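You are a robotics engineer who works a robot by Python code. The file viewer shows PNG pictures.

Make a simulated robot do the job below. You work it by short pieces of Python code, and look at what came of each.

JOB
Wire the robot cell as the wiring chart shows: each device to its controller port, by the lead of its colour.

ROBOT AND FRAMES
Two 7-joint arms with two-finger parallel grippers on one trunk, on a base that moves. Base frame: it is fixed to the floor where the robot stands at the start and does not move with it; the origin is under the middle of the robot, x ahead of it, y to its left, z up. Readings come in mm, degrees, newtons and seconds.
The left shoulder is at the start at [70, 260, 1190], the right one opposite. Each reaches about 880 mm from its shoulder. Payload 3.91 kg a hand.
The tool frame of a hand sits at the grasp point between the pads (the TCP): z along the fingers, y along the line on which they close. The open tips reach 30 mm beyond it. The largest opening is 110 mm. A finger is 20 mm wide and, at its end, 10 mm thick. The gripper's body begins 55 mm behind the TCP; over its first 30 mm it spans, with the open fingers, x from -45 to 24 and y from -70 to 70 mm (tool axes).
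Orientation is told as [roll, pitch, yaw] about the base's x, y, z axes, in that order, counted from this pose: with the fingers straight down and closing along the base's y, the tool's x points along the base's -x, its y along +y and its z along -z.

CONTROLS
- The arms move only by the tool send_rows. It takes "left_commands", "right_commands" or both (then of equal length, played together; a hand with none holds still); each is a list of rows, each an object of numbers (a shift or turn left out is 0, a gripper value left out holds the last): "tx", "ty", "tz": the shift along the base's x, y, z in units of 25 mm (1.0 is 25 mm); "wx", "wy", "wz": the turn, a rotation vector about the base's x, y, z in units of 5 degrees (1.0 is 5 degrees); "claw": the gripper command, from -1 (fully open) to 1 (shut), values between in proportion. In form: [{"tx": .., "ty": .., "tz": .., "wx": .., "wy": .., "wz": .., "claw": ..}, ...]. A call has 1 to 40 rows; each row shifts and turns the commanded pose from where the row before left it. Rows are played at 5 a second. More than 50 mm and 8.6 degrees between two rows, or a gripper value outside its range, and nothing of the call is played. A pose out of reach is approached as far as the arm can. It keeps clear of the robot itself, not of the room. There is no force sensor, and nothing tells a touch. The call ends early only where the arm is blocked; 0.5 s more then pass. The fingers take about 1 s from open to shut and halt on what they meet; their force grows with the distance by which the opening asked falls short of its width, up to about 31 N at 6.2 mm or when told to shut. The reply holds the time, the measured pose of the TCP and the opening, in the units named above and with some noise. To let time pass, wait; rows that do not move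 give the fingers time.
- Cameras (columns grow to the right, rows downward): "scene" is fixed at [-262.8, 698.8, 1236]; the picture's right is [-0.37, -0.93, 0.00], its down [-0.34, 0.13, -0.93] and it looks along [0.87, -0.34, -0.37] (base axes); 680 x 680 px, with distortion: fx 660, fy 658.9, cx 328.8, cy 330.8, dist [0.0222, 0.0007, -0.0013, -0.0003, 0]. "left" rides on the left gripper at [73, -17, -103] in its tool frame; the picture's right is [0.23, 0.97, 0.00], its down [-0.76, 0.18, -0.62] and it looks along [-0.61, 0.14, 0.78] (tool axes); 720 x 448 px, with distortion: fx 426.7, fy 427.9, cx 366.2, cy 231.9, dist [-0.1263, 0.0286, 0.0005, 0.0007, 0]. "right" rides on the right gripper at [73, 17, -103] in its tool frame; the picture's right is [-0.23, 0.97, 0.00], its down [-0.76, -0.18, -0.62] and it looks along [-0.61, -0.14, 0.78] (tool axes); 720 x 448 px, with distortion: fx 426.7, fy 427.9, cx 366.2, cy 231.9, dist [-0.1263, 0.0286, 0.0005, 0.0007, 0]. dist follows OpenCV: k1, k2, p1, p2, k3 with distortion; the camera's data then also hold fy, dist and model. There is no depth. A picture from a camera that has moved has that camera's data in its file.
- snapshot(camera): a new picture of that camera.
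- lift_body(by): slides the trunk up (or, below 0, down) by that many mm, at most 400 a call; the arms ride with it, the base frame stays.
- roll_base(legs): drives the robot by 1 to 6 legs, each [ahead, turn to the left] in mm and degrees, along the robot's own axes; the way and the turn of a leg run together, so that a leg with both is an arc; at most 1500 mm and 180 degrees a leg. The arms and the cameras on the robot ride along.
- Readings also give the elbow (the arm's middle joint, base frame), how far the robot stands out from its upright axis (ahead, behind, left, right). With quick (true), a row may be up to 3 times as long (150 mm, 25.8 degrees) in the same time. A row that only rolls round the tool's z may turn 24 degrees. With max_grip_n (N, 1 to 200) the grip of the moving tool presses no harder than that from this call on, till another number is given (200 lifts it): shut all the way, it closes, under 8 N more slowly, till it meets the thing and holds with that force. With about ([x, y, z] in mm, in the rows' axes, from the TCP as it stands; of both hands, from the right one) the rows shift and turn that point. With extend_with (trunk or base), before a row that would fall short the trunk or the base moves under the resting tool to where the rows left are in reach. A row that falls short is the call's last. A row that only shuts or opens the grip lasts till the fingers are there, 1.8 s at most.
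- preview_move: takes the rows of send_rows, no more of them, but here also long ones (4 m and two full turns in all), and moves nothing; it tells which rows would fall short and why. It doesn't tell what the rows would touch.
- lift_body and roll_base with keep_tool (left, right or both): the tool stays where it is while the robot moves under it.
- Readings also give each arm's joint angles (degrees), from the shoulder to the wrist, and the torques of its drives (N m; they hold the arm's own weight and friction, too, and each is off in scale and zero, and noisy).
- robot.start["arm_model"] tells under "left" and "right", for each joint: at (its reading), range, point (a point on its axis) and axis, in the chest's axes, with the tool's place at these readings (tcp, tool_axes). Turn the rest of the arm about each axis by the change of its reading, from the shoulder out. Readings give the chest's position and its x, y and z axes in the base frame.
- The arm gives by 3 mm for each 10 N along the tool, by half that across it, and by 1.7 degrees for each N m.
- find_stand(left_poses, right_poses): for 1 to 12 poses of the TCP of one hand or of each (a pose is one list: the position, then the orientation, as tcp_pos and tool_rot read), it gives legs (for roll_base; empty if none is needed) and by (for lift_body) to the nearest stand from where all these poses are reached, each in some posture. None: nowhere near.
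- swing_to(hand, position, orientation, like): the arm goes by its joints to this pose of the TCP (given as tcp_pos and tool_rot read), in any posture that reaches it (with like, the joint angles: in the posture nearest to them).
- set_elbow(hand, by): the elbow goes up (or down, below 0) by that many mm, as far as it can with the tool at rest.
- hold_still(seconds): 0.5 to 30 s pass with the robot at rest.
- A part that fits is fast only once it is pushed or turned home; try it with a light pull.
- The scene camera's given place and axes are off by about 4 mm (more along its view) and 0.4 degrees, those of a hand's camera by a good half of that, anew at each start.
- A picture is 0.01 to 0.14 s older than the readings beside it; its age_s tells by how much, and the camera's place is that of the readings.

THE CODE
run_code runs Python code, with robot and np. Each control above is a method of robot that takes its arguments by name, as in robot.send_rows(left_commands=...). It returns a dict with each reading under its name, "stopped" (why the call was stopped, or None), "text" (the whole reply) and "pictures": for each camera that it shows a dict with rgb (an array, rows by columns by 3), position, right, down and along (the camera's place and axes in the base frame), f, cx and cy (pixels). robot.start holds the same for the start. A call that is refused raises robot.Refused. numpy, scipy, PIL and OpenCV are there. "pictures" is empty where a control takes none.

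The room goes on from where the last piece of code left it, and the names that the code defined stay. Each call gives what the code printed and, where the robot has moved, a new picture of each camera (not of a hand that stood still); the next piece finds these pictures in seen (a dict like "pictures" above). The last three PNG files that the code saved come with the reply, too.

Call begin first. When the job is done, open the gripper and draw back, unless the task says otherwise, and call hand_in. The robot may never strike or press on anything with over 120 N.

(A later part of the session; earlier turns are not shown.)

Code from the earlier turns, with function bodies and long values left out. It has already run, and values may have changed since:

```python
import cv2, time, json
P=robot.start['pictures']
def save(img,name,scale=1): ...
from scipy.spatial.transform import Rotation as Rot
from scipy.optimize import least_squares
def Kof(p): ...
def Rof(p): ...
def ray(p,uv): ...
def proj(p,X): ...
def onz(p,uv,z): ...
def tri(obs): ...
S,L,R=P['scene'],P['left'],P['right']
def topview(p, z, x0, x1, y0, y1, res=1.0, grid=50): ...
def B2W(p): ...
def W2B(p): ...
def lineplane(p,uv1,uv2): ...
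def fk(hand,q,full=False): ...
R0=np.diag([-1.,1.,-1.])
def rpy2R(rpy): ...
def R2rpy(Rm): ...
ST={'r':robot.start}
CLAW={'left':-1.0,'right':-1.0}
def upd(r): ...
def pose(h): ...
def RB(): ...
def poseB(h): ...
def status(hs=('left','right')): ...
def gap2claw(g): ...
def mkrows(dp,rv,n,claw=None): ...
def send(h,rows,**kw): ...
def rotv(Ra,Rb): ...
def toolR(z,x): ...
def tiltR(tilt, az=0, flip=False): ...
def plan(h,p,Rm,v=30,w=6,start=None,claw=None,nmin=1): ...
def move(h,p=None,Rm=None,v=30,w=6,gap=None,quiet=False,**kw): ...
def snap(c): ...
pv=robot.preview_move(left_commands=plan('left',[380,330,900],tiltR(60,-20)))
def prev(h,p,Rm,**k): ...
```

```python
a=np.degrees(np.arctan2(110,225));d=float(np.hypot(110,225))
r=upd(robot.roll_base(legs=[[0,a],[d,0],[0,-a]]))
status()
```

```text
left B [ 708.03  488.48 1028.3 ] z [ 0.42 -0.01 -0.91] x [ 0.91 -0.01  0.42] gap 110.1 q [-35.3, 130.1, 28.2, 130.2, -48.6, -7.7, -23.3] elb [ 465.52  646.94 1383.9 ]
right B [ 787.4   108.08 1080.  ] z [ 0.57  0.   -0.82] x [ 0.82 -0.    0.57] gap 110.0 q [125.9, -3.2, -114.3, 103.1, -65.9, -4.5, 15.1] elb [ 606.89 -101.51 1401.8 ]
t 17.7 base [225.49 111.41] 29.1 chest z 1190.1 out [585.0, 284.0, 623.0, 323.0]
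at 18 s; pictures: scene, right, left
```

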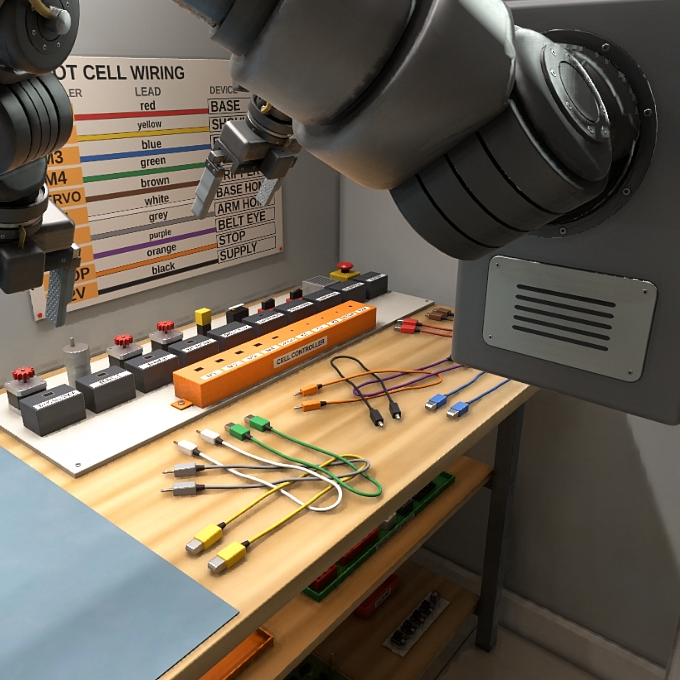

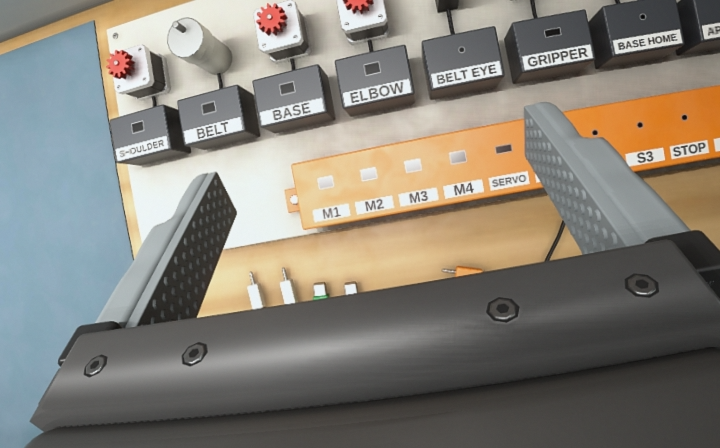

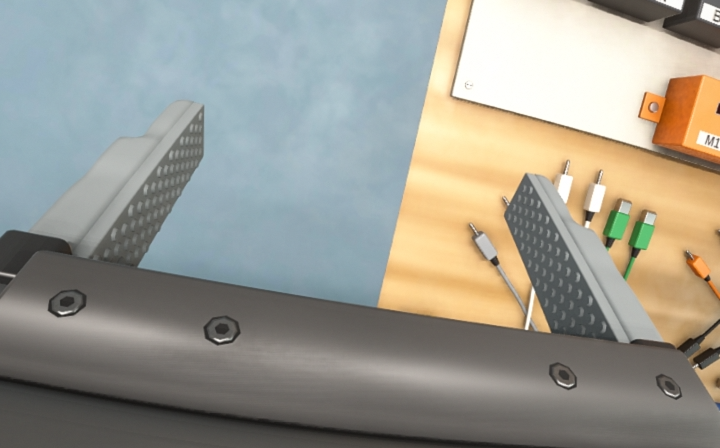

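```python
LOG=[]
def look(h,tag=''):
    r=upd(robot.hold_still(seconds=0.5))
    p=dict(snap(h)); p['hand']=h; p['tcp'],p['Rt']=pose(h); p['q']=r[h+'_joint angles']; p['tag']=tag; p['gap']=r[h+'_finger_gap']
    p['id']=len(LOG); LOG.append(p); return p
def mosaic(ims,cols=2,name='a.png',scale=1,labels=None):
    H=max(i.shape[0] for i in ims);W=max(i.shape[1] for i in ims)
    rows=(len(ims)+cols-1)//cols
    M=np.zeros((rows*H,cols*W,3),np.uint8)
    for k,i in enumerate(ims):
        i=i.copy()
        if labels: cv2.putText(i,str(labels[k]),(4,i.shape[0]-8),0,0.7,(0,255,255),2)
        M[(k//cols)*H:(k//cols)*H+i.shape[0],(k%cols)*W:(k%cols)*W+i.shape[1]]=i
    save(M,name,scale)
for uv in [(138,127),(208,108),(287,88),(372,68),(462,49),(553,32),(643,16)]: print(W2B(onz(seen['right'],uv,831)))
for uv in [(325,182),(368,173),(413,165),(458,157),(504,149),(595,132),(640,124),(684,117)]: print(W2B(onz(seen['right'],uv,831)))
move('left',[650,620,1050],tiltR(25,0),quiet=True)
ims=[]
for v in (150,30,-90,-200):
    move('right',[850,v,910],tiltR(45,0),quiet=True); ims.append(look('right'))
mosaic([p['rgb'] for p in ims],2,'a.png',1,[p['id'] for p in ims])
status()
```

```text
[911.67 350.51 831.  ]
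[910.92 272.53 831.  ]
[910.13 192.96 831.  ]
[909.49 113.86 831.  ]
[908.57  34.25 831.  ]
[907.37 -44.75 831.  ]
[ 906.82 -123.79  831.  ]
[819.33 174.68 831.  ]
[819.4  134.99 831.  ]
[818.4   94.83 831.  ]
[817.58  55.46 831.  ]
[816.75  15.68 831.  ]
[816.53 -63.22 831.  ]
[ 816.28 -102.76  831.  ]
[ 815.44 -141.87  831.  ]
right at [849.76 -87.94 912.7 ] err [-0.24  2.06  2.7 ] [0.14 0.   0.34] gap 110.0 q [101.9, 25.5, -125.3, 108.7, -48.0, -43.0, -14.3] elb [ 643. -290. 1242.]
left B [ 649.39  618.97 1049.9 ] z [ 0.42  0.   -0.91] x [ 0.91 -0.    0.42] gap 110.1 q [-1.9, 104.8, 11.6, 125.4, -69.7, 1.6, -49.3] elb [ 331.92  736.54 1286.3 ]
right B [ 850.5  -200.16  910.2 ] z [ 0.71 -0.01 -0.71] x [ 0.71 -0.    0.71] gap 110.0 q [100.2, 44.7, -122.8, 109.5, -38.4, -40.1, -37.2] elb [ 579.9  -400.02 1219.7 ]
t 28.4 base [225.49 111.41] 29.1 chest z 1185.1 out [653.0, 284.0, 704.0, 588.0]
at 28 s; pictures: scene, right, left, a.png
```

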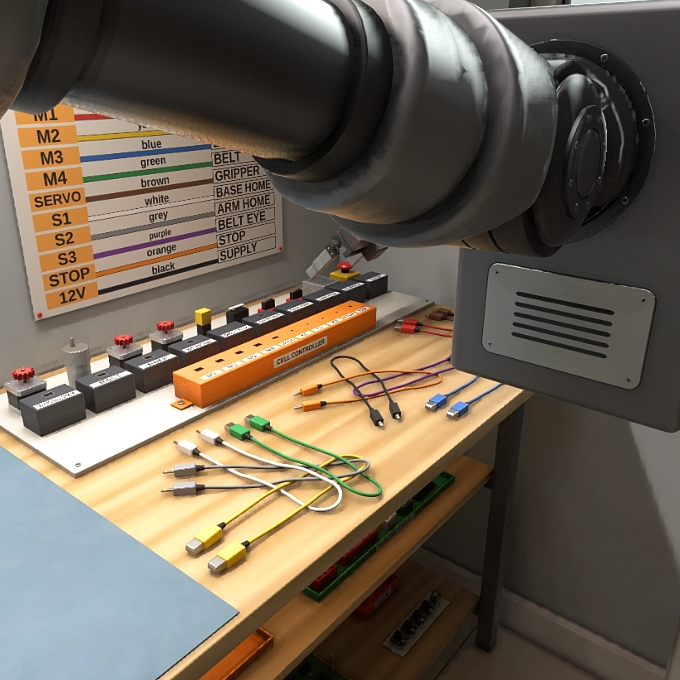

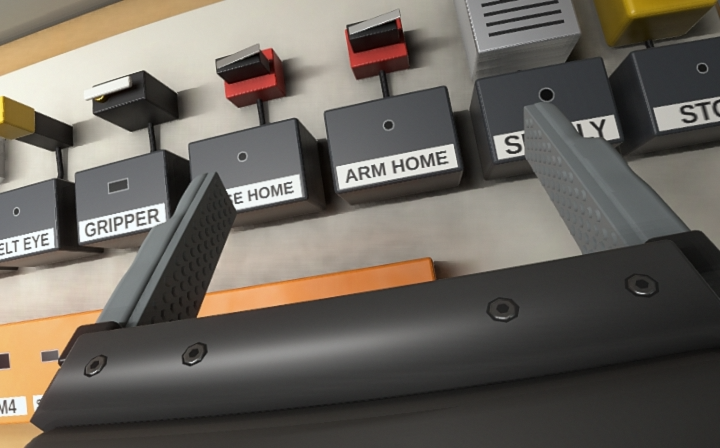

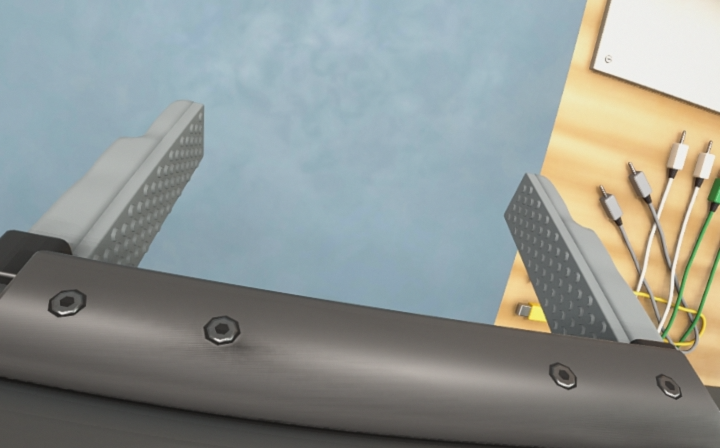

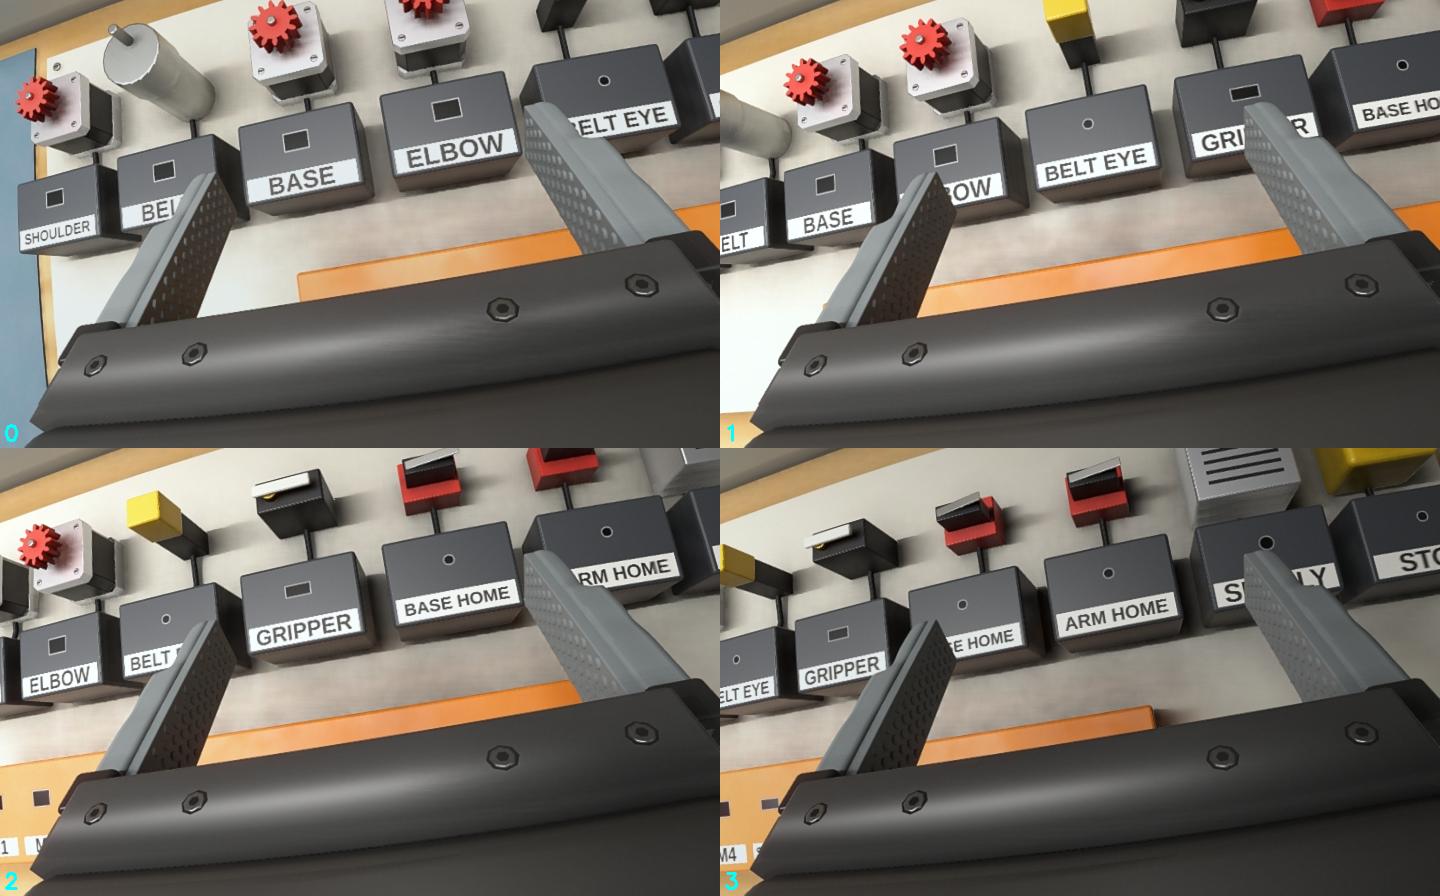

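```python
ims=[]
move('right',[790,-90,910],tiltR(35,0)); ims.append(look('right')); print(ST['r']['stands out'])
move('right',[790,20,900],tiltR(35,0)); ims.append(look('right'))
move('right',[790,130,900],tiltR(35,0)); ims.append(look('right'))
move('right',[690,270,850],tiltR(35,0)); ims.append(look('right'))
mosaic([p['rgb'] for p in ims],2,'a.png',1,[p['id'] for p in ims])
def crop(p,c,hw=40,s=6,hh=None):
    hh=hh or hw
    M=np.array([[s,0,-(c[0]-hw)*s],[0,s,-(c[1]-hh)*s]],float)
    return cv2.warpAffine(p['rgb'],M,(int(2*hw*s),int(2*hh*s)),flags=cv2.INTER_CUBIC)
mosaic([crop(LOG[0],(446,109),25,8),crop(LOG[0],(296,140),25,8),crop(LOG[1],(524,93),25,8),crop(LOG[2],(298,142),25,8),crop(LOG[3],(388,125),25,8),crop(LOG[3],(546,94),25,8)],3,'b.png')
status()
```

```text
right at [790.21 -90.44 908.9 ] err [ 0.21 -0.44 -1.1 ] [-0.16 -0.1   0.09] gap 110.0 q [102.3, 26.8, -119.8, 116.9, -61.5, -35.7, -4.0] elb [ 642. -298. 1244.]
[590.0, 284.0, 704.0, 482.0]
right at [788.68  21.18 900.6 ] err [-1.32  1.18  0.6 ] [ 0.   0.1 -0. ] gap 110.0 q [100.0, 8.8, -116.8, 108.3, -67.9, -32.7, 8.8] elb [ 670. -185. 1241.]
right at [790.4  128.21 900.5 ] err [ 0.4  -1.79  0.5 ] [ 0.08  0.1  -0.04] gap 110.0 q [98.5, -6.8, -114.1, 93.6, -70.7, -27.4, 11.1] elb [ 667.  -80. 1228.]
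right at [715.45 238.4  860.4 ] err [ 25.45 -31.6   10.4 ] [0.08 0.2  0.16] gap 110.0 q [86.2, -23.5, -108.0, 80.5, -82.6, -34.4, 17.1] elb [ 628.   25. 1163.]
left B [ 648.67  621.56 1049.4 ] z [ 0.42  0.   -0.91] x [ 0.91 -0.    0.42] gap 110.1 q [-2.5, 104.2, 11.3, 125.6, -69.4, 0.5, -49.5] elb [ 337.25  735.6  1289.6 ]
right B [715.5  238.49 860.8 ] z [ 0.57  0.01 -0.82] x [0.82 0.   0.57] gap 110.0 q [86.3, -23.5, -108.1, 80.6, -82.5, -34.4, 17.2] elb [ 628.39   25.24 1162.9 ]
t 36.8 base [225.49 111.41] 29.1 chest z 1192.2 out [514.0, 284.0, 705.0, 335.0]
at 37 s; pictures: scene, right, a.png, b.png
```

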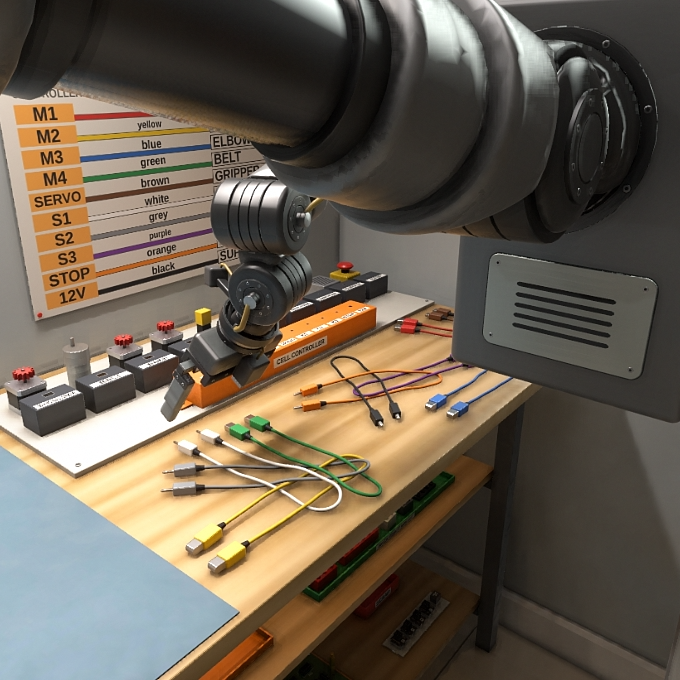

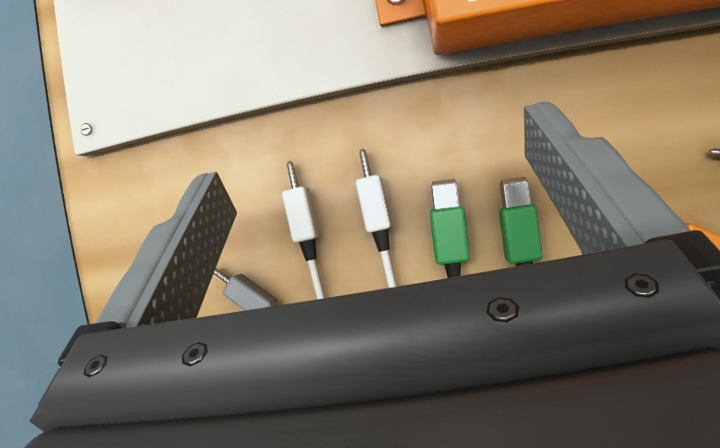

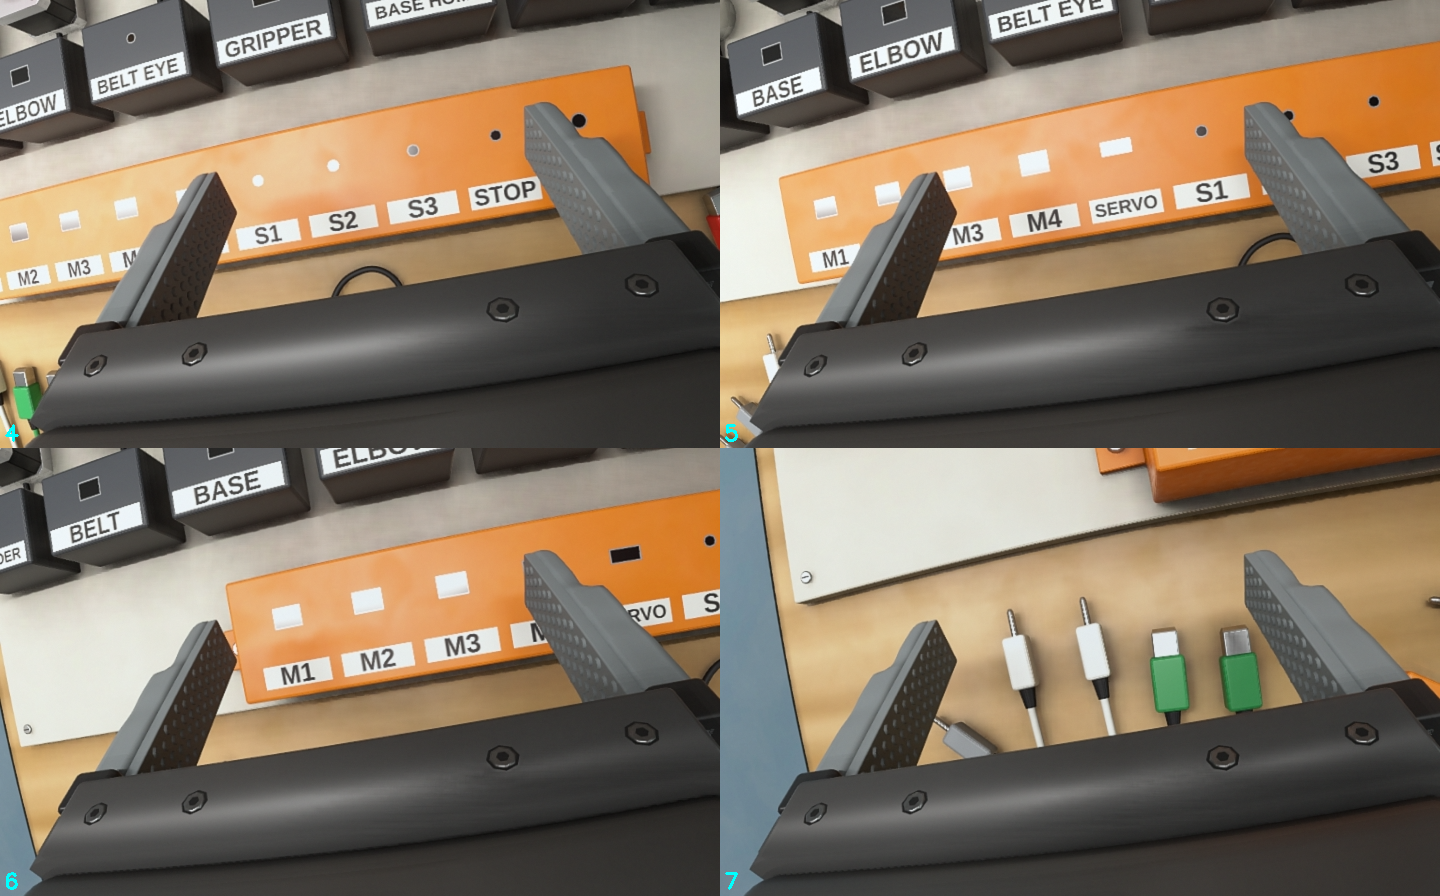

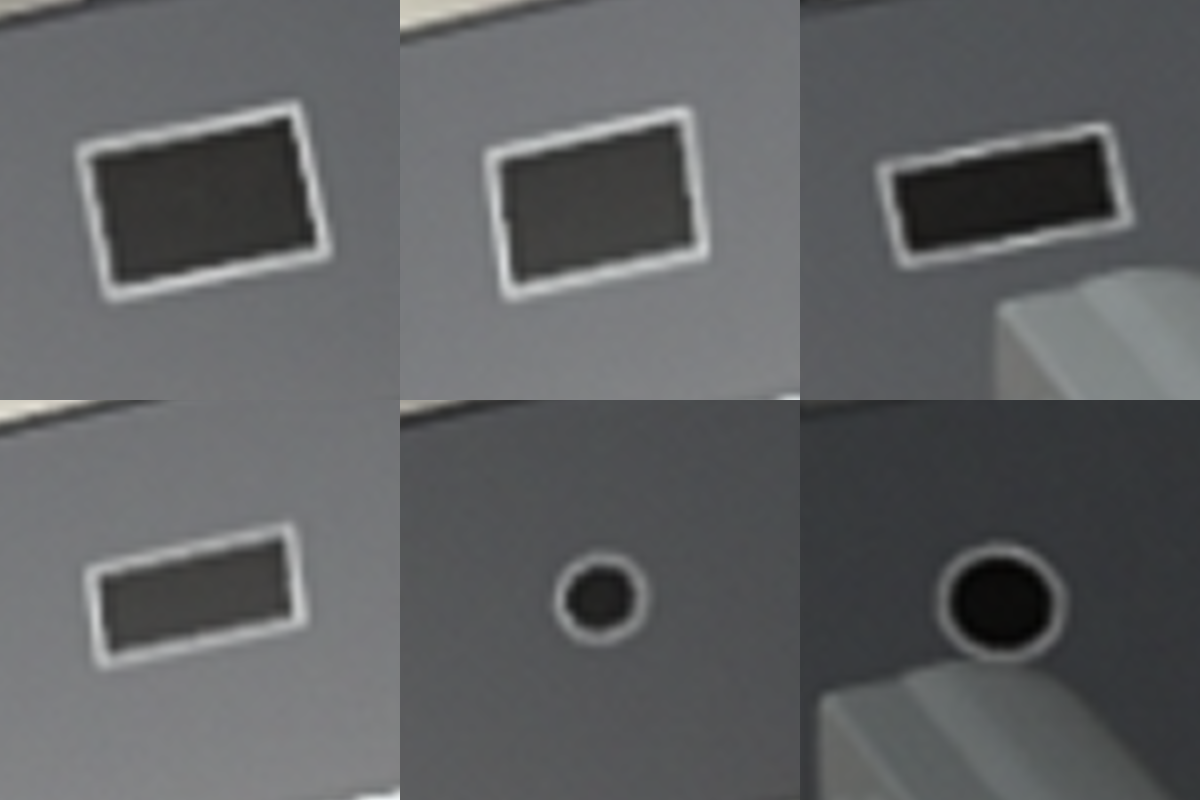

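```python
for p in LOG:
    print(p['id'],p['Rt'].T@(p['position']-p['tcp']),np.round(Rot.from_matrix(p['Rt'].T@Rof(p)).as_euler('xyz',degrees=True),2))
def topB(p,z,c,hw=60,res=0.15,hh=None,grid=10):
    hh=hh or hw
    us=np.arange(c[0]+hh,c[0]-hh,-res); vs=np.arange(c[1]+hw,c[1]-hw,-res)
    U,V=np.meshgrid(us,vs,indexing='ij')
    W=B2W(np.c_[U.ravel(),V.ravel(),np.full(U.size,z)])
    uv=fproj(p,W)
    im=cv2.remap(p['rgb'],uv[:,0].reshape(U.shape).astype(np.float32),uv[:,1].reshape(U.shape).astype(np.float32),cv2.INTER_CUBIC)
    if grid:
        for g in np.arange(np.ceil((c[0]-hh)/grid)*grid,c[0]+hh,grid):
            r=int(round((c[0]+hh-g)/res)); cv2.line(im,(0,r),(10,r),(255,0,0),1); cv2.putText(im,str(int(g)),(12,r+4),0,0.4,(255,0,0),1)
        for g in np.arange(np.ceil((c[1]-hw)/grid)*grid,c[1]+hw,grid):
            r=int(round((c[1]+hw-g)/res)); cv2.line(im,(r,0),(r,10),(255,0,0),1); cv2.putText(im,str(int(g)),(r-12,22),0,0.4,(255,0,0),1)
    return im
def fproj(p,W):
    c=(np.array(W,float).reshape(-1,3)-p['position'])@Rof(p)
    x=c[:,0]/c[:,2];y=c[:,1]/c[:,2];r2=x*x+y*y
    k1,k2,p1,p2,k3=p['dist']; f=1+k1*r2+k2*r2*r2
    u=(x*f+2*p1*x*y+p2*(r2+2*x*x))*p['f']+p['cx']; v=(y*f+p1*(r2+2*y*y)+2*p2*x*y)*p['fy']+p['cy']
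    u[(c[:,2]<1)|(r2>2.5)]=-50
    return np.c_[u,v]
save(topB(LOG[7],792,(720,215),80,0.13,40),'a.png')
```

```text
0 [  73.25   15.64 -101.88] [-38.47  -0.02 103.15]
1 [  74.34   15.13 -101.42] [-38.55   0.03 103.18]
2 [  73.57   14.85 -101.85] [-38.66   0.07 103.16]
3 [  71.83   15.13 -102.84] [-38.54  -0.01 103.1 ]
4 [  73.01   15.22 -102.76] [-38.56   0.03 103.04]
5 [  74.47   14.79 -101.7 ] [-38.72  -0.08 103.08]
6 [  74.81   16.1  -102.08] [-38.76  -0.04 103.09]
7 [  72.56   16.9  -102.5 ] [-38.55   0.04 103.17]
at 37 s; pictures: a.png
```

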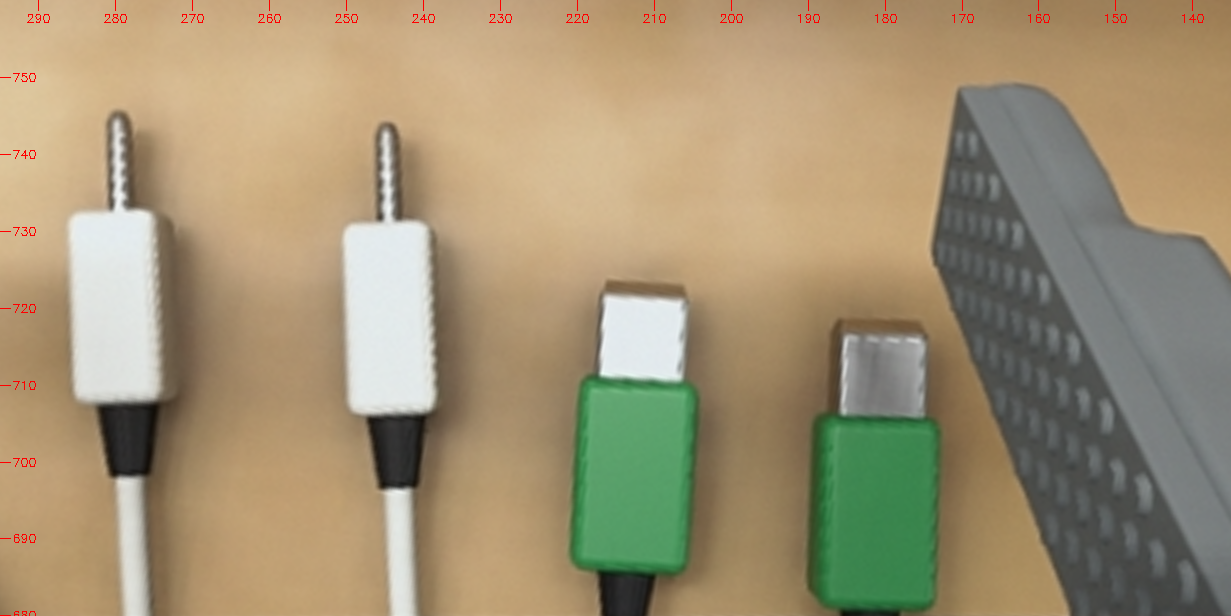

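```python
DEV=['SHOULDER','BELT','BASE','ELBOW','BELT EYE','GRIPPER','BASE HOME','ARM HOME','SUPPLY','DSTOP']
CON=['M1','M2','M3','M4','SERVO','S1','S2','S3','STOP','12V']
SOCK={}
for i,n in enumerate(DEV): SOCK[n]=np.array([911.7-0.8*i,351-79.2*i,831.])
for i,n in enumerate(CON): SOCK[n]=np.array([819.5-0.45*i,174.6-39.6*i,831.])
KIND={n:'B' for n in ['SHOULDER','BELT','BASE','ELBOW','M1','M2','M3','M4']}
KIND.update({n:'A' for n in ['GRIPPER','SERVO']}); KIND.update({n:'D' for n in ['SUPPLY','12V']})
for n in SOCK: KIND.setdefault(n,'J')
def patch(p,c,hw,res):
    n=int(round(hw/res)); g=np.arange(n,-n-1,-1)*res
    U,V=np.meshgrid(c[0]+g,c[1]+g,indexing='ij')
    uv=fproj(p,B2W(np.c_[U.ravel(),V.ravel(),np.full(U.size,c[2])]))
    return cv2.remap(p['rgb'],uv[:,0].reshape(U.shape).astype(np.float32),uv[:,1].reshape(U.shape).astype(np.float32),cv2.INTER_CUBIC)
SZ={'B':(4.6,6.4),'A':(3.0,6.8),'J':(2.45,2.45),'D':(3.4,3.4)}
def findsock(p,n,c=None,search=5.0,res=0.1):
    c=SOCK[n] if c is None else c
    a,b=SZ[KIND[n]]; m=int((max(a,b)+1.6)/res); hw=m*res+search
    im=patch(p,c,hw,res).astype(np.float32)
    # gradient magnitude, matched with the frame's outline
    im=cv2.GaussianBlur(im,(0,0),1.5)
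    G=np.sqrt((cv2.Sobel(im,cv2.CV_32F,1,0)**2+cv2.Sobel(im,cv2.CV_32F,0,1)**2).sum(2))
    g=np.arange(-m,m+1)*res; U,V=np.meshgrid(g,g,indexing='ij')
    d=np.maximum(abs(U)-a,abs(V)-b) if KIND[n] in 'AB' else np.hypot(U,V)-a
    T=np.exp(-(d/0.55)**2).astype(np.float32)
    Cc=cv2.matchTemplate(G,T,cv2.TM_CCOEFF_NORMED)
    _,sc,_,loc=cv2.minMaxLoc(Cc); k=(Cc.shape[0]-1)/2
    X=c+np.array([-(loc[1]-k)*res,-(loc[0]-k)*res,0])
    return X,sc
OBS=[];ims=[]
for p in LOG:
    for n in SOCK:
        uv=fproj(p,B2W(SOCK[n]))[0]
        if 15<uv[0]<705 and 12<uv[1]<330:
            X,sc=findsock(p,n)
            if sc>0.55:
                OBS.append((p['id'],n,fproj(p,B2W(X))[0])); im=patch(p,X,10,0.15); cv2.circle(im,(67,67),1,(255,0,0),-1); cv2.putText(im,f"{p['id']} {n} {sc:.2f}",(0,12),0,0.4,(0,255,255),1); ims.append(im)
                print(p['id'],n,X-SOCK[n],round(sc,2))
mosaic(ims,10,'a.png')
```

```text
0 SHOULDER [ 1.1 -2.1  0. ] 0.64
0 BELT [ 0.8 -0.9  0. ] 0.74
0 BASE [0.8 0.4 0. ] 0.74
0 ELBOW [0.7 1.5 0. ] 0.76
0 BELT EYE [0.4 2.8 0. ] 0.66
1 BASE [ 1.4 -3.2  0. ] 0.67
1 ELBOW [ 1.1 -2.   0. ] 0.72
1 BELT EYE [ 0.8 -0.9  0. ] 0.64
1 GRIPPER [0.8 0.2 0. ] 0.71
1 BASE HOME [0.8 1.6 0. ] 0.66
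2 ELBOW [-0.7 -4.4  0. ] 0.65
2 BELT EYE [-0.9 -3.7  0. ] 0.58
2 GRIPPER [-0.7 -2.3  0. ] 0.7
2 BASE HOME [-1.  -0.8  0. ] 0.64
2 ARM HOME [-1.   0.5  0. ] 0.66
3 GRIPPER [-1.1 -4.8  0. ] 0.65
3 BASE HOME [-1.8 -4.   0. ] 0.61
3 ARM HOME [-1.4 -2.7  0. ] 0.66
3 SUPPLY [-1.3 -1.7  0. ] 0.66
3 DSTOP [-1.5 -0.4  0. ] 0.67
4 BELT EYE [-1.9 -4.5  0. ] 0.62
4 M3 [-0.7 -5.   0. ] 0.61
4 S1 [-0.9 -4.1  0. ] 0.55
4 S3 [-0.9 -2.9  0. ] 0.73
4 STOP [-0.9 -2.5  0. ] 0.8
4 12V [-0.9 -2.   0. ] 0.74
5 BASE [-1.9 -3.8  0. ] 0.69
5 M1 [-0.7 -4.8  0. ] 0.62
5 SERVO [-0.9 -1.5  0. ] 0.68
5 S1 [-0.7 -0.7  0. ] 0.8
5 S3 [-0.6  0.7  0. ] 0.78
6 BELT [-1.4 -2.8  0. ] 0.72
6 SERVO [-0.5  0.3  0. ] 0.81
at 37 s; pictures: a.png
```

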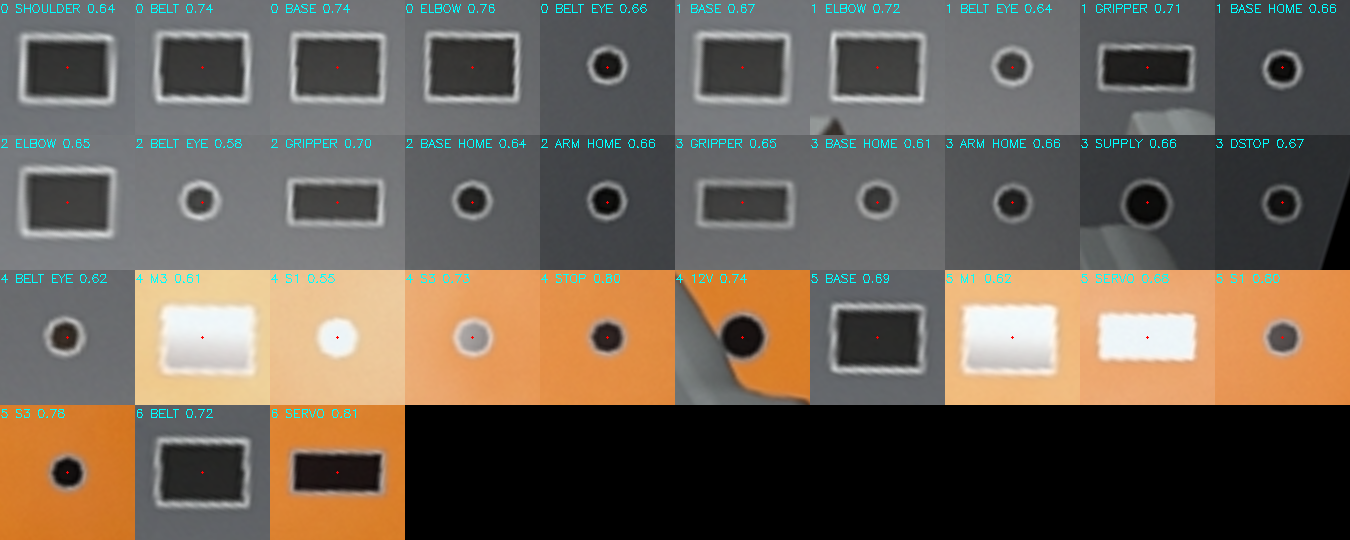

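```python
CAMT={'left':np.array([73,-17,-103.]),'right':np.array([73,17,-103.])}
CAMR={h:R0.T@Rof(P[h]) for h in('left','right')}
CAMR={h:rpy2R(robot.start[h+'_tool_rot']).T@Rof(P[h]) for h in('left','right')}
def model(x):
    u0,v0,z0,yaw,du,dv,pc,pd,dz=x[:9]; c,s=np.cos(np.radians(yaw)),np.sin(np.radians(yaw)); M={}
    for i,n in enumerate(CON): a,b=0,(4.5-i)*pc; M[n]=np.array([u0+c*a-s*b,v0+s*a+c*b,z0])
    for i,n in enumerate(DEV): a,b=du,dv+(4.5-i)*pd; M[n]=np.array([u0+c*a-s*b,v0+s*a+c*b,z0+dz])
    return M
def camfrom(p,hyp,d):
    q=dict(p)
    if hyp=='cam':
        Rc=Rof(p); pos=p['position']
    else:
        Rc=p['Rt']@CAMR[p['hand']]; pos=p['tcp']+p['Rt']@CAMT[p['hand']]
    q['position']=pos+Rc@d[:3]; Rc=Rc@Rot.from_rotvec(np.radians(d[3:6])).as_matrix()
    q['right'],q['down'],q['along']=Rc.T
    return q
for hyp in('cam','tcp'):
    def res(x):
        M=model(x); cs={i:camfrom(LOG[i],hyp,x[9:15]) for i in set(o[0] for o in OBS)}
        return np.r_[np.concatenate([fproj(cs[i],B2W(M[n]))[0]-uv for i,n,uv in OBS]),x[9:12]/3,x[12:15]/0.4]
    s=least_squares(res,np.r_[817,-4,829,-0.5,91,0,40,80,0,np.zeros(6)])
    print(hyp,s.x,np.sqrt(np.mean(s.fun[:-6]**2)))
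    f=s.fun[:-6].reshape(-1,2)
    for i in range(7): print(i,f[[k for k,o in enumerate(OBS) if o[0]==i]].mean(0),end='; ')
    print()
```

```text
cam [813.58  -6.28 828.2   -0.92  92.38   1.    40.    80.04  -0.94   1.21   4.43  -2.08   0.19  -0.03   0.22] 0.7261420710680079
0 [ 0.36 -0.38]; 1 [-0.24  1.6 ]; 2 [ 0.3  -0.74]; 3 [ 0.   -0.43]; 4 [-0.25  0.51]; 5 [ 0.39 -0.41]; 6 [-1.24 -0.54]; 
tcp [812.53  -7.62 827.19  -0.54  92.57   0.63  39.95  80.13  -1.03   0.95   3.84  -0.85   0.02  -0.1   -0.2 ] 0.8137322558772047
0 [0.78 0.88]; 1 [-0.79 -0.05]; 2 [-0.1  -1.29]; 3 [0.43 0.45]; 4 [0.42 0.82]; 5 [-0.86 -0.78]; 6 [ 0.19 -0.34];
at 37 s; pictures: none, as the robot has not moved
```

```python
move('right',[720,100,930],tiltR(35,0),quiet=True)
def grip(h,gap,n=1,**kw):
    r=send(h,[{'claw':gap2claw(gap)}]*n,**kw); CLAW[h]=gap2claw(gap); return r
FP={'left':[],'right':[]}
for g in (110,60,16):
    r=upd(robot.send_rows(left_commands=[{'claw':gap2claw(g)}]*3,right_commands=[{'claw':gap2claw(g)}]*3))
    for h in FP: FP[h].append(look(h,'finger')); 
    print(r['left_finger_gap'],r['right_finger_gap'])
def nomcam(h):
    q=dict(P[h]); q['position']=CAMT[h]; q['right'],q['down'],q['along']=CAMR[h].T; return q
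def tickcrop(p,c,hw=30,s=6,hh=None,marks=(),step=10):
    hh=hh or hw
    im=crop(p,c,hw,s,hh)
    for g in range(int(np.ceil((c[0]-hw)/step)*step),int(c[0]+hw),step):
        x=int(round((g-c[0]+hw)*s)); cv2.line(im,(x,0),(x,7),(255,255,0),1); cv2.putText(im,str(g),(x-11,18),0,0.35,(255,255,0),1)
    for g in range(int(np.ceil((c[1]-hh)/step)*step),int(c[1]+hh),step):
        y=int(round((g-c[1]+hh)*s)); cv2.line(im,(0,y),(7,y),(255,255,0),1); cv2.putText(im,str(g),(9,y+4),0,0.35,(255,255,0),1)
    for m in marks:
        x,y=int(round((m[0]-c[0]+hw)*s)),int(round((m[1]-c[1]+hh)*s)); cv2.drawMarker(im,(x,y),(255,0,0),cv2.MARKER_CROSS,9,1)
    return im
for h,nm in(('left','a.png'),('right','b.png')):
    ims=[]
    for sg in(-1,1):
        for p in FP[h]:
            uv=fproj(nomcam(h),[[10,sg*p['gap']/2,30],[-10,sg*p['gap']/2,30]]); c=np.round(uv.mean(0)); print(h,sg,p['gap'],uv.ravel(),c)
            ims.append(tickcrop(p,c,36,6,marks=uv))
    mosaic(ims,3,nm)
```

```text
110.1 110.0
59.9 60.0
15.8 15.5
left -1 110.1 [210.91 105.54 209.8  157.77] [210. 132.]
left -1 59.9 [285.71 120.16 279.14 170.86] [282. 146.]
left -1 15.8 [350.31 133.42 339.08 182.43] [345. 158.]
left 1 110.1 [519.89 170.99 497.91 214.23] [509. 193.]
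left 1 59.9 [455.59 156.27 437.33 201.91] [446. 179.]
left 1 15.8 [395.3  143.   380.96 190.65] [388. 167.]
right -1 110.0 [212.05 170.84 234.04 214.02] [223. 192.]
right -1 60.0 [275.96 156.06 294.27 201.65] [285. 179.]
right -1 15.5 [336.74 142.54 351.1  190.19] [344. 166.]
right 1 110.0 [520.76 104.81 521.9  157.08] [521. 131.]
right 1 60.0 [446.1  119.54 452.71 170.26] [449. 145.]
right 1 15.5 [380.87 133.06 392.18 182.05] [387. 158.]
at 46 s; pictures: scene, right, left, a.png, b.png
```

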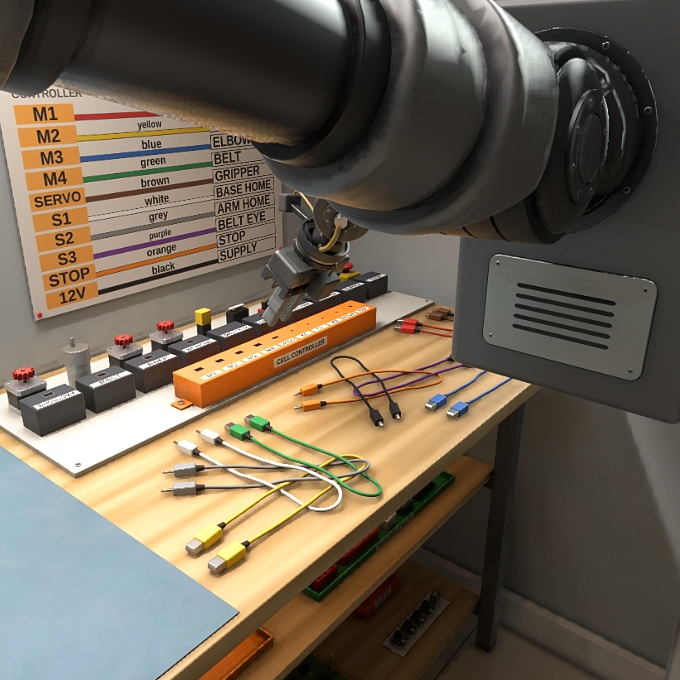

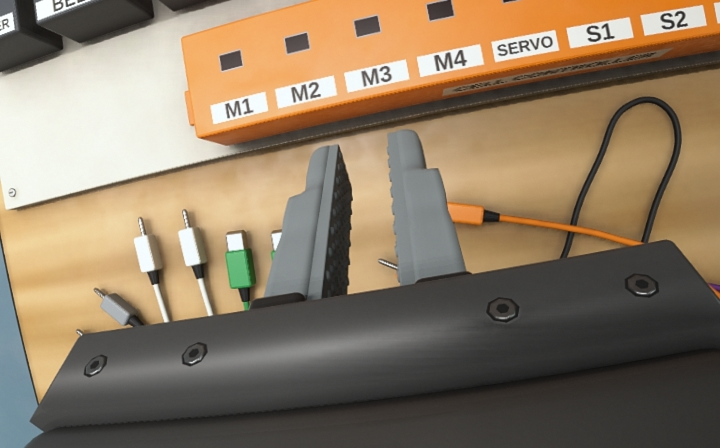

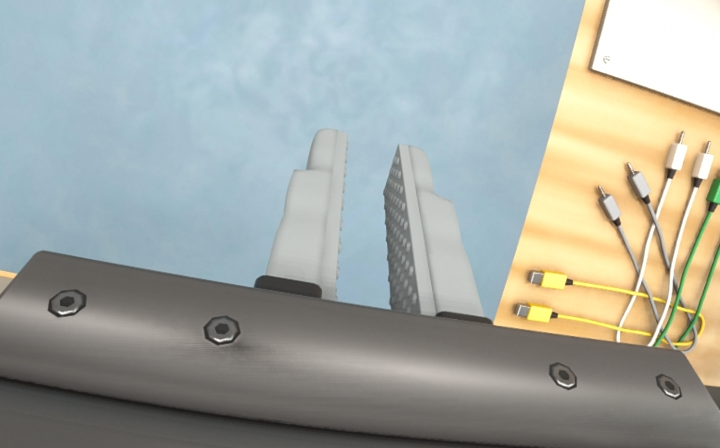

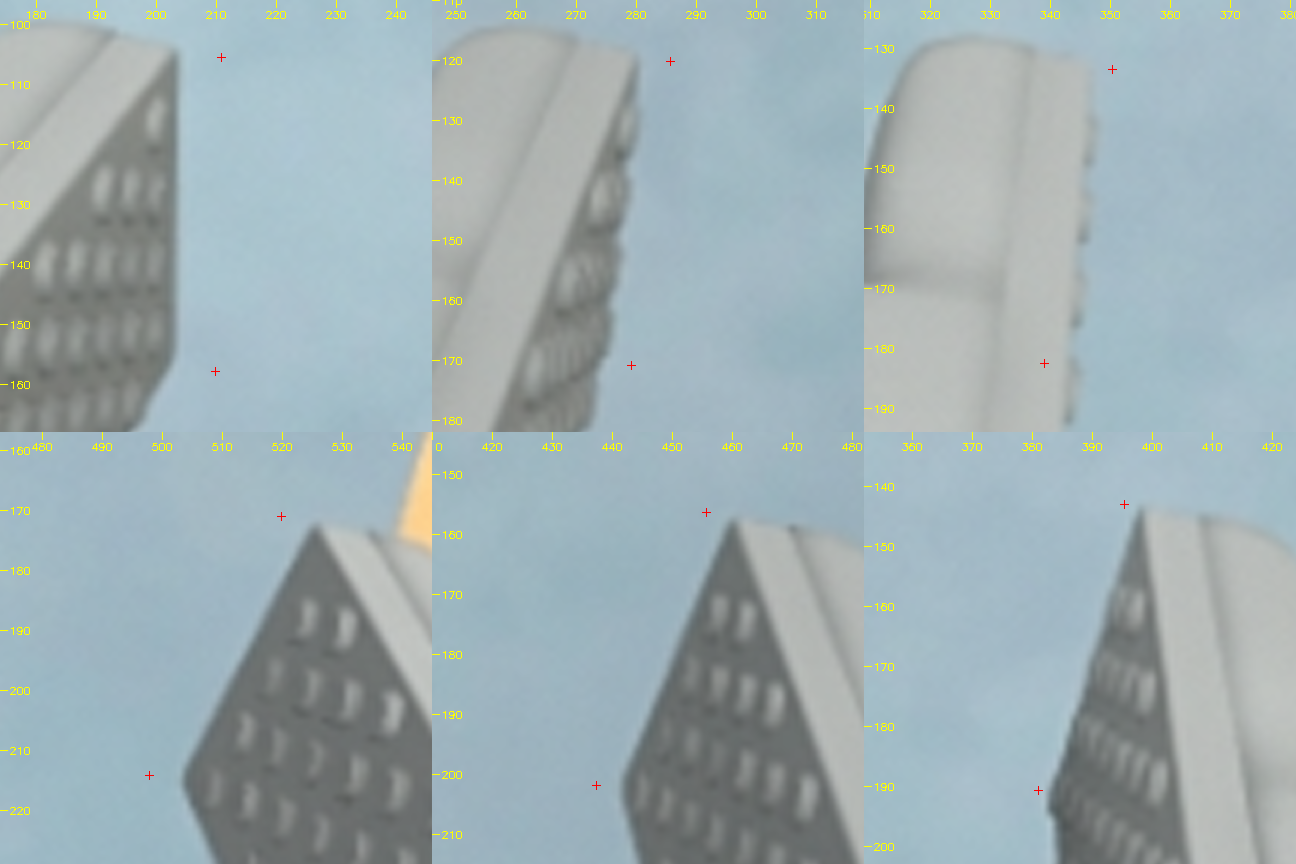

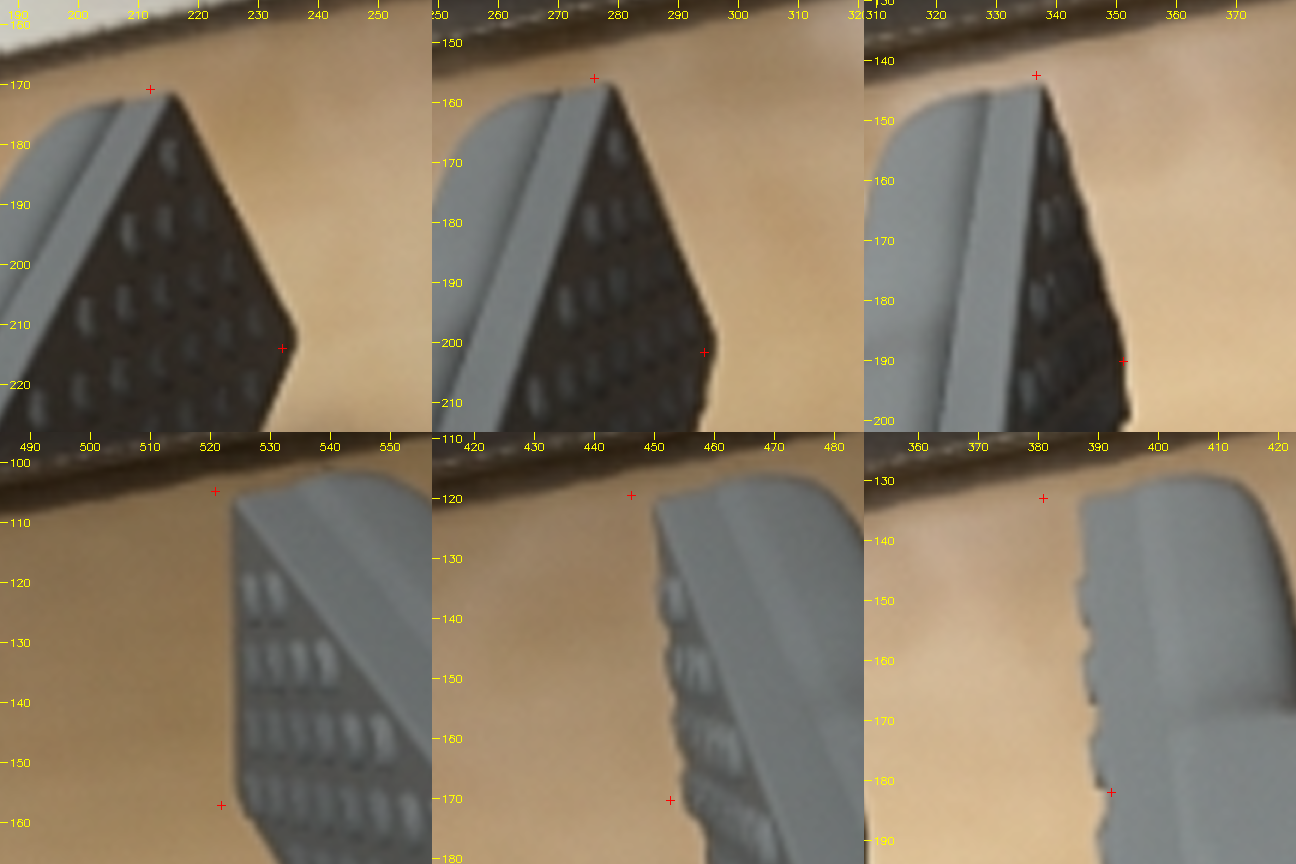

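```python
FO={'left':[(-1,0,1,(203.7,104.0)),(-1,0,-1,(203.2,155.3)),(-1,1,1,(280.3,119.2)),(-1,2,1,(347.2,132.3)),(1,0,1,(525.8,172.2)),(1,0,-1,(503.3,215.2)),(1,1,1,(460.2,157.3)),(1,1,-1,(441.5,202.7)),(1,2,1,(398.2,143.5)),(1,2,-1,(382.8,191.8))],
'right':[(-1,0,1,(216.2,171.3)),(-1,0,-1,(236.7,212.7)),(-1,1,1,(279,156.8)),(-1,1,-1,(296.5,199.7)),(-1,2,1,(338,144)),(-1,2,-1,(351.5,188.3)),(1,0,1,(523.8,105.5)),(1,0,-1,(524.7,156.3)),(1,1,1,(450,120.2)),(1,2,1,(387,132.3))]}
def toolcam(h,d):
    q=dict(P[h]); q['position']=CAMT[h]+d[:3]; q['right'],q['down'],q['along']=(Rot.from_rotvec(np.radians(d[3:6])).as_matrix()@CAMR[h]).T; return q
def fres(h,d,de,w):
    c=toolcam(h,d)
    return np.concatenate([fproj(c,[sx*w,sg*(FP[h][k]['gap']/2+de),30])[0]-uv for sg,k,sx,uv in FO[h]])
def res(x): return np.r_[fres('left',x[:6],x[12],x[13])/0.5,fres('right',x[6:12],x[12],x[13])/0.5,x[:3]/2,x[3:6]/0.25,x[6:9]/2,x[9:12]/0.25]
s=least_squares(res,np.r_[np.zeros(13),10]); print(s.x); print(s.fun*0.5)
HE={'left':s.x[:6].copy(),'right':s.x[6:12].copy()}
r=upd(robot.send_rows(left_commands=[{'claw':-1}]*3,right_commands=[{'claw':-1}]*3))
move('right',[640,-110,960],tiltR(30,0)); a=look('right')
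move('right',[680,-160,1000],tiltR(35,-25)); b=look('right'); print(ST['r']['stands out'])
move('left',[590,290,940],tiltR(30,0)); c=look('left')
mosaic([a['rgb'],b['rgb'],c['rgb']],2,'a.png',1,[a['id'],b['id'],c['id']])
```

```text
[-1.89  0.69  3.43  0.1  -0.03 -0.05  1.47 -0.54 -2.65  0.11  0.    0.02  0.89  9.73]
[ 0.   -0.24 -0.12  0.73  0.18 -0.37 -0.33  0.23 -0.23  0.25 -0.04  0.19 -0.26 -0.04 -0.11 -0.03  0.05  0.05  0.88 -0.77 -0.14 -0.25  0.16 -0.37 -0.23 -0.15
 -0.4   0.48  0.31 -0.52  0.45  0.64 -0.13  0.18 -0.12 -0.72  0.52 -0.17 -0.45  0.89 -0.47  0.17  0.86  0.2  -0.06 -0.1   0.37 -0.14 -0.66  0.22  0.01  0.04]
right at [654.99 -69.09 954.7 ] err [14.99 40.91 -5.3 ] [ 0.  -0.9  0.1] gap 110.0 q [126.9, 0.1, -146.1, 143.9, -43.9, -37.3, 34.0] elb [ 614. -136. 1401.]
right at [ 678.19 -159.08  999.3 ] err [-1.81  0.92 -0.7 ] [ 0.11 -0.16 -0.09] gap 110.0 q [132.0, 10.0, -145.8, 143.5, -57.8, -26.7, 52.0] elb [ 592. -197. 1423.]
[504.0, 284.0, 704.0, 387.0]
left at [ 629.78  507.36 1013.8 ] err [ 39.78 217.36  73.8 ] [0.17 3.3  0.19] gap 109.4 q [-21.5, 136.5, -1.6, 143.9, -27.8, -19.3, -26.2] elb [ 427.  632. 1437.]
at 54 s; pictures: scene, right, left, a.png
```

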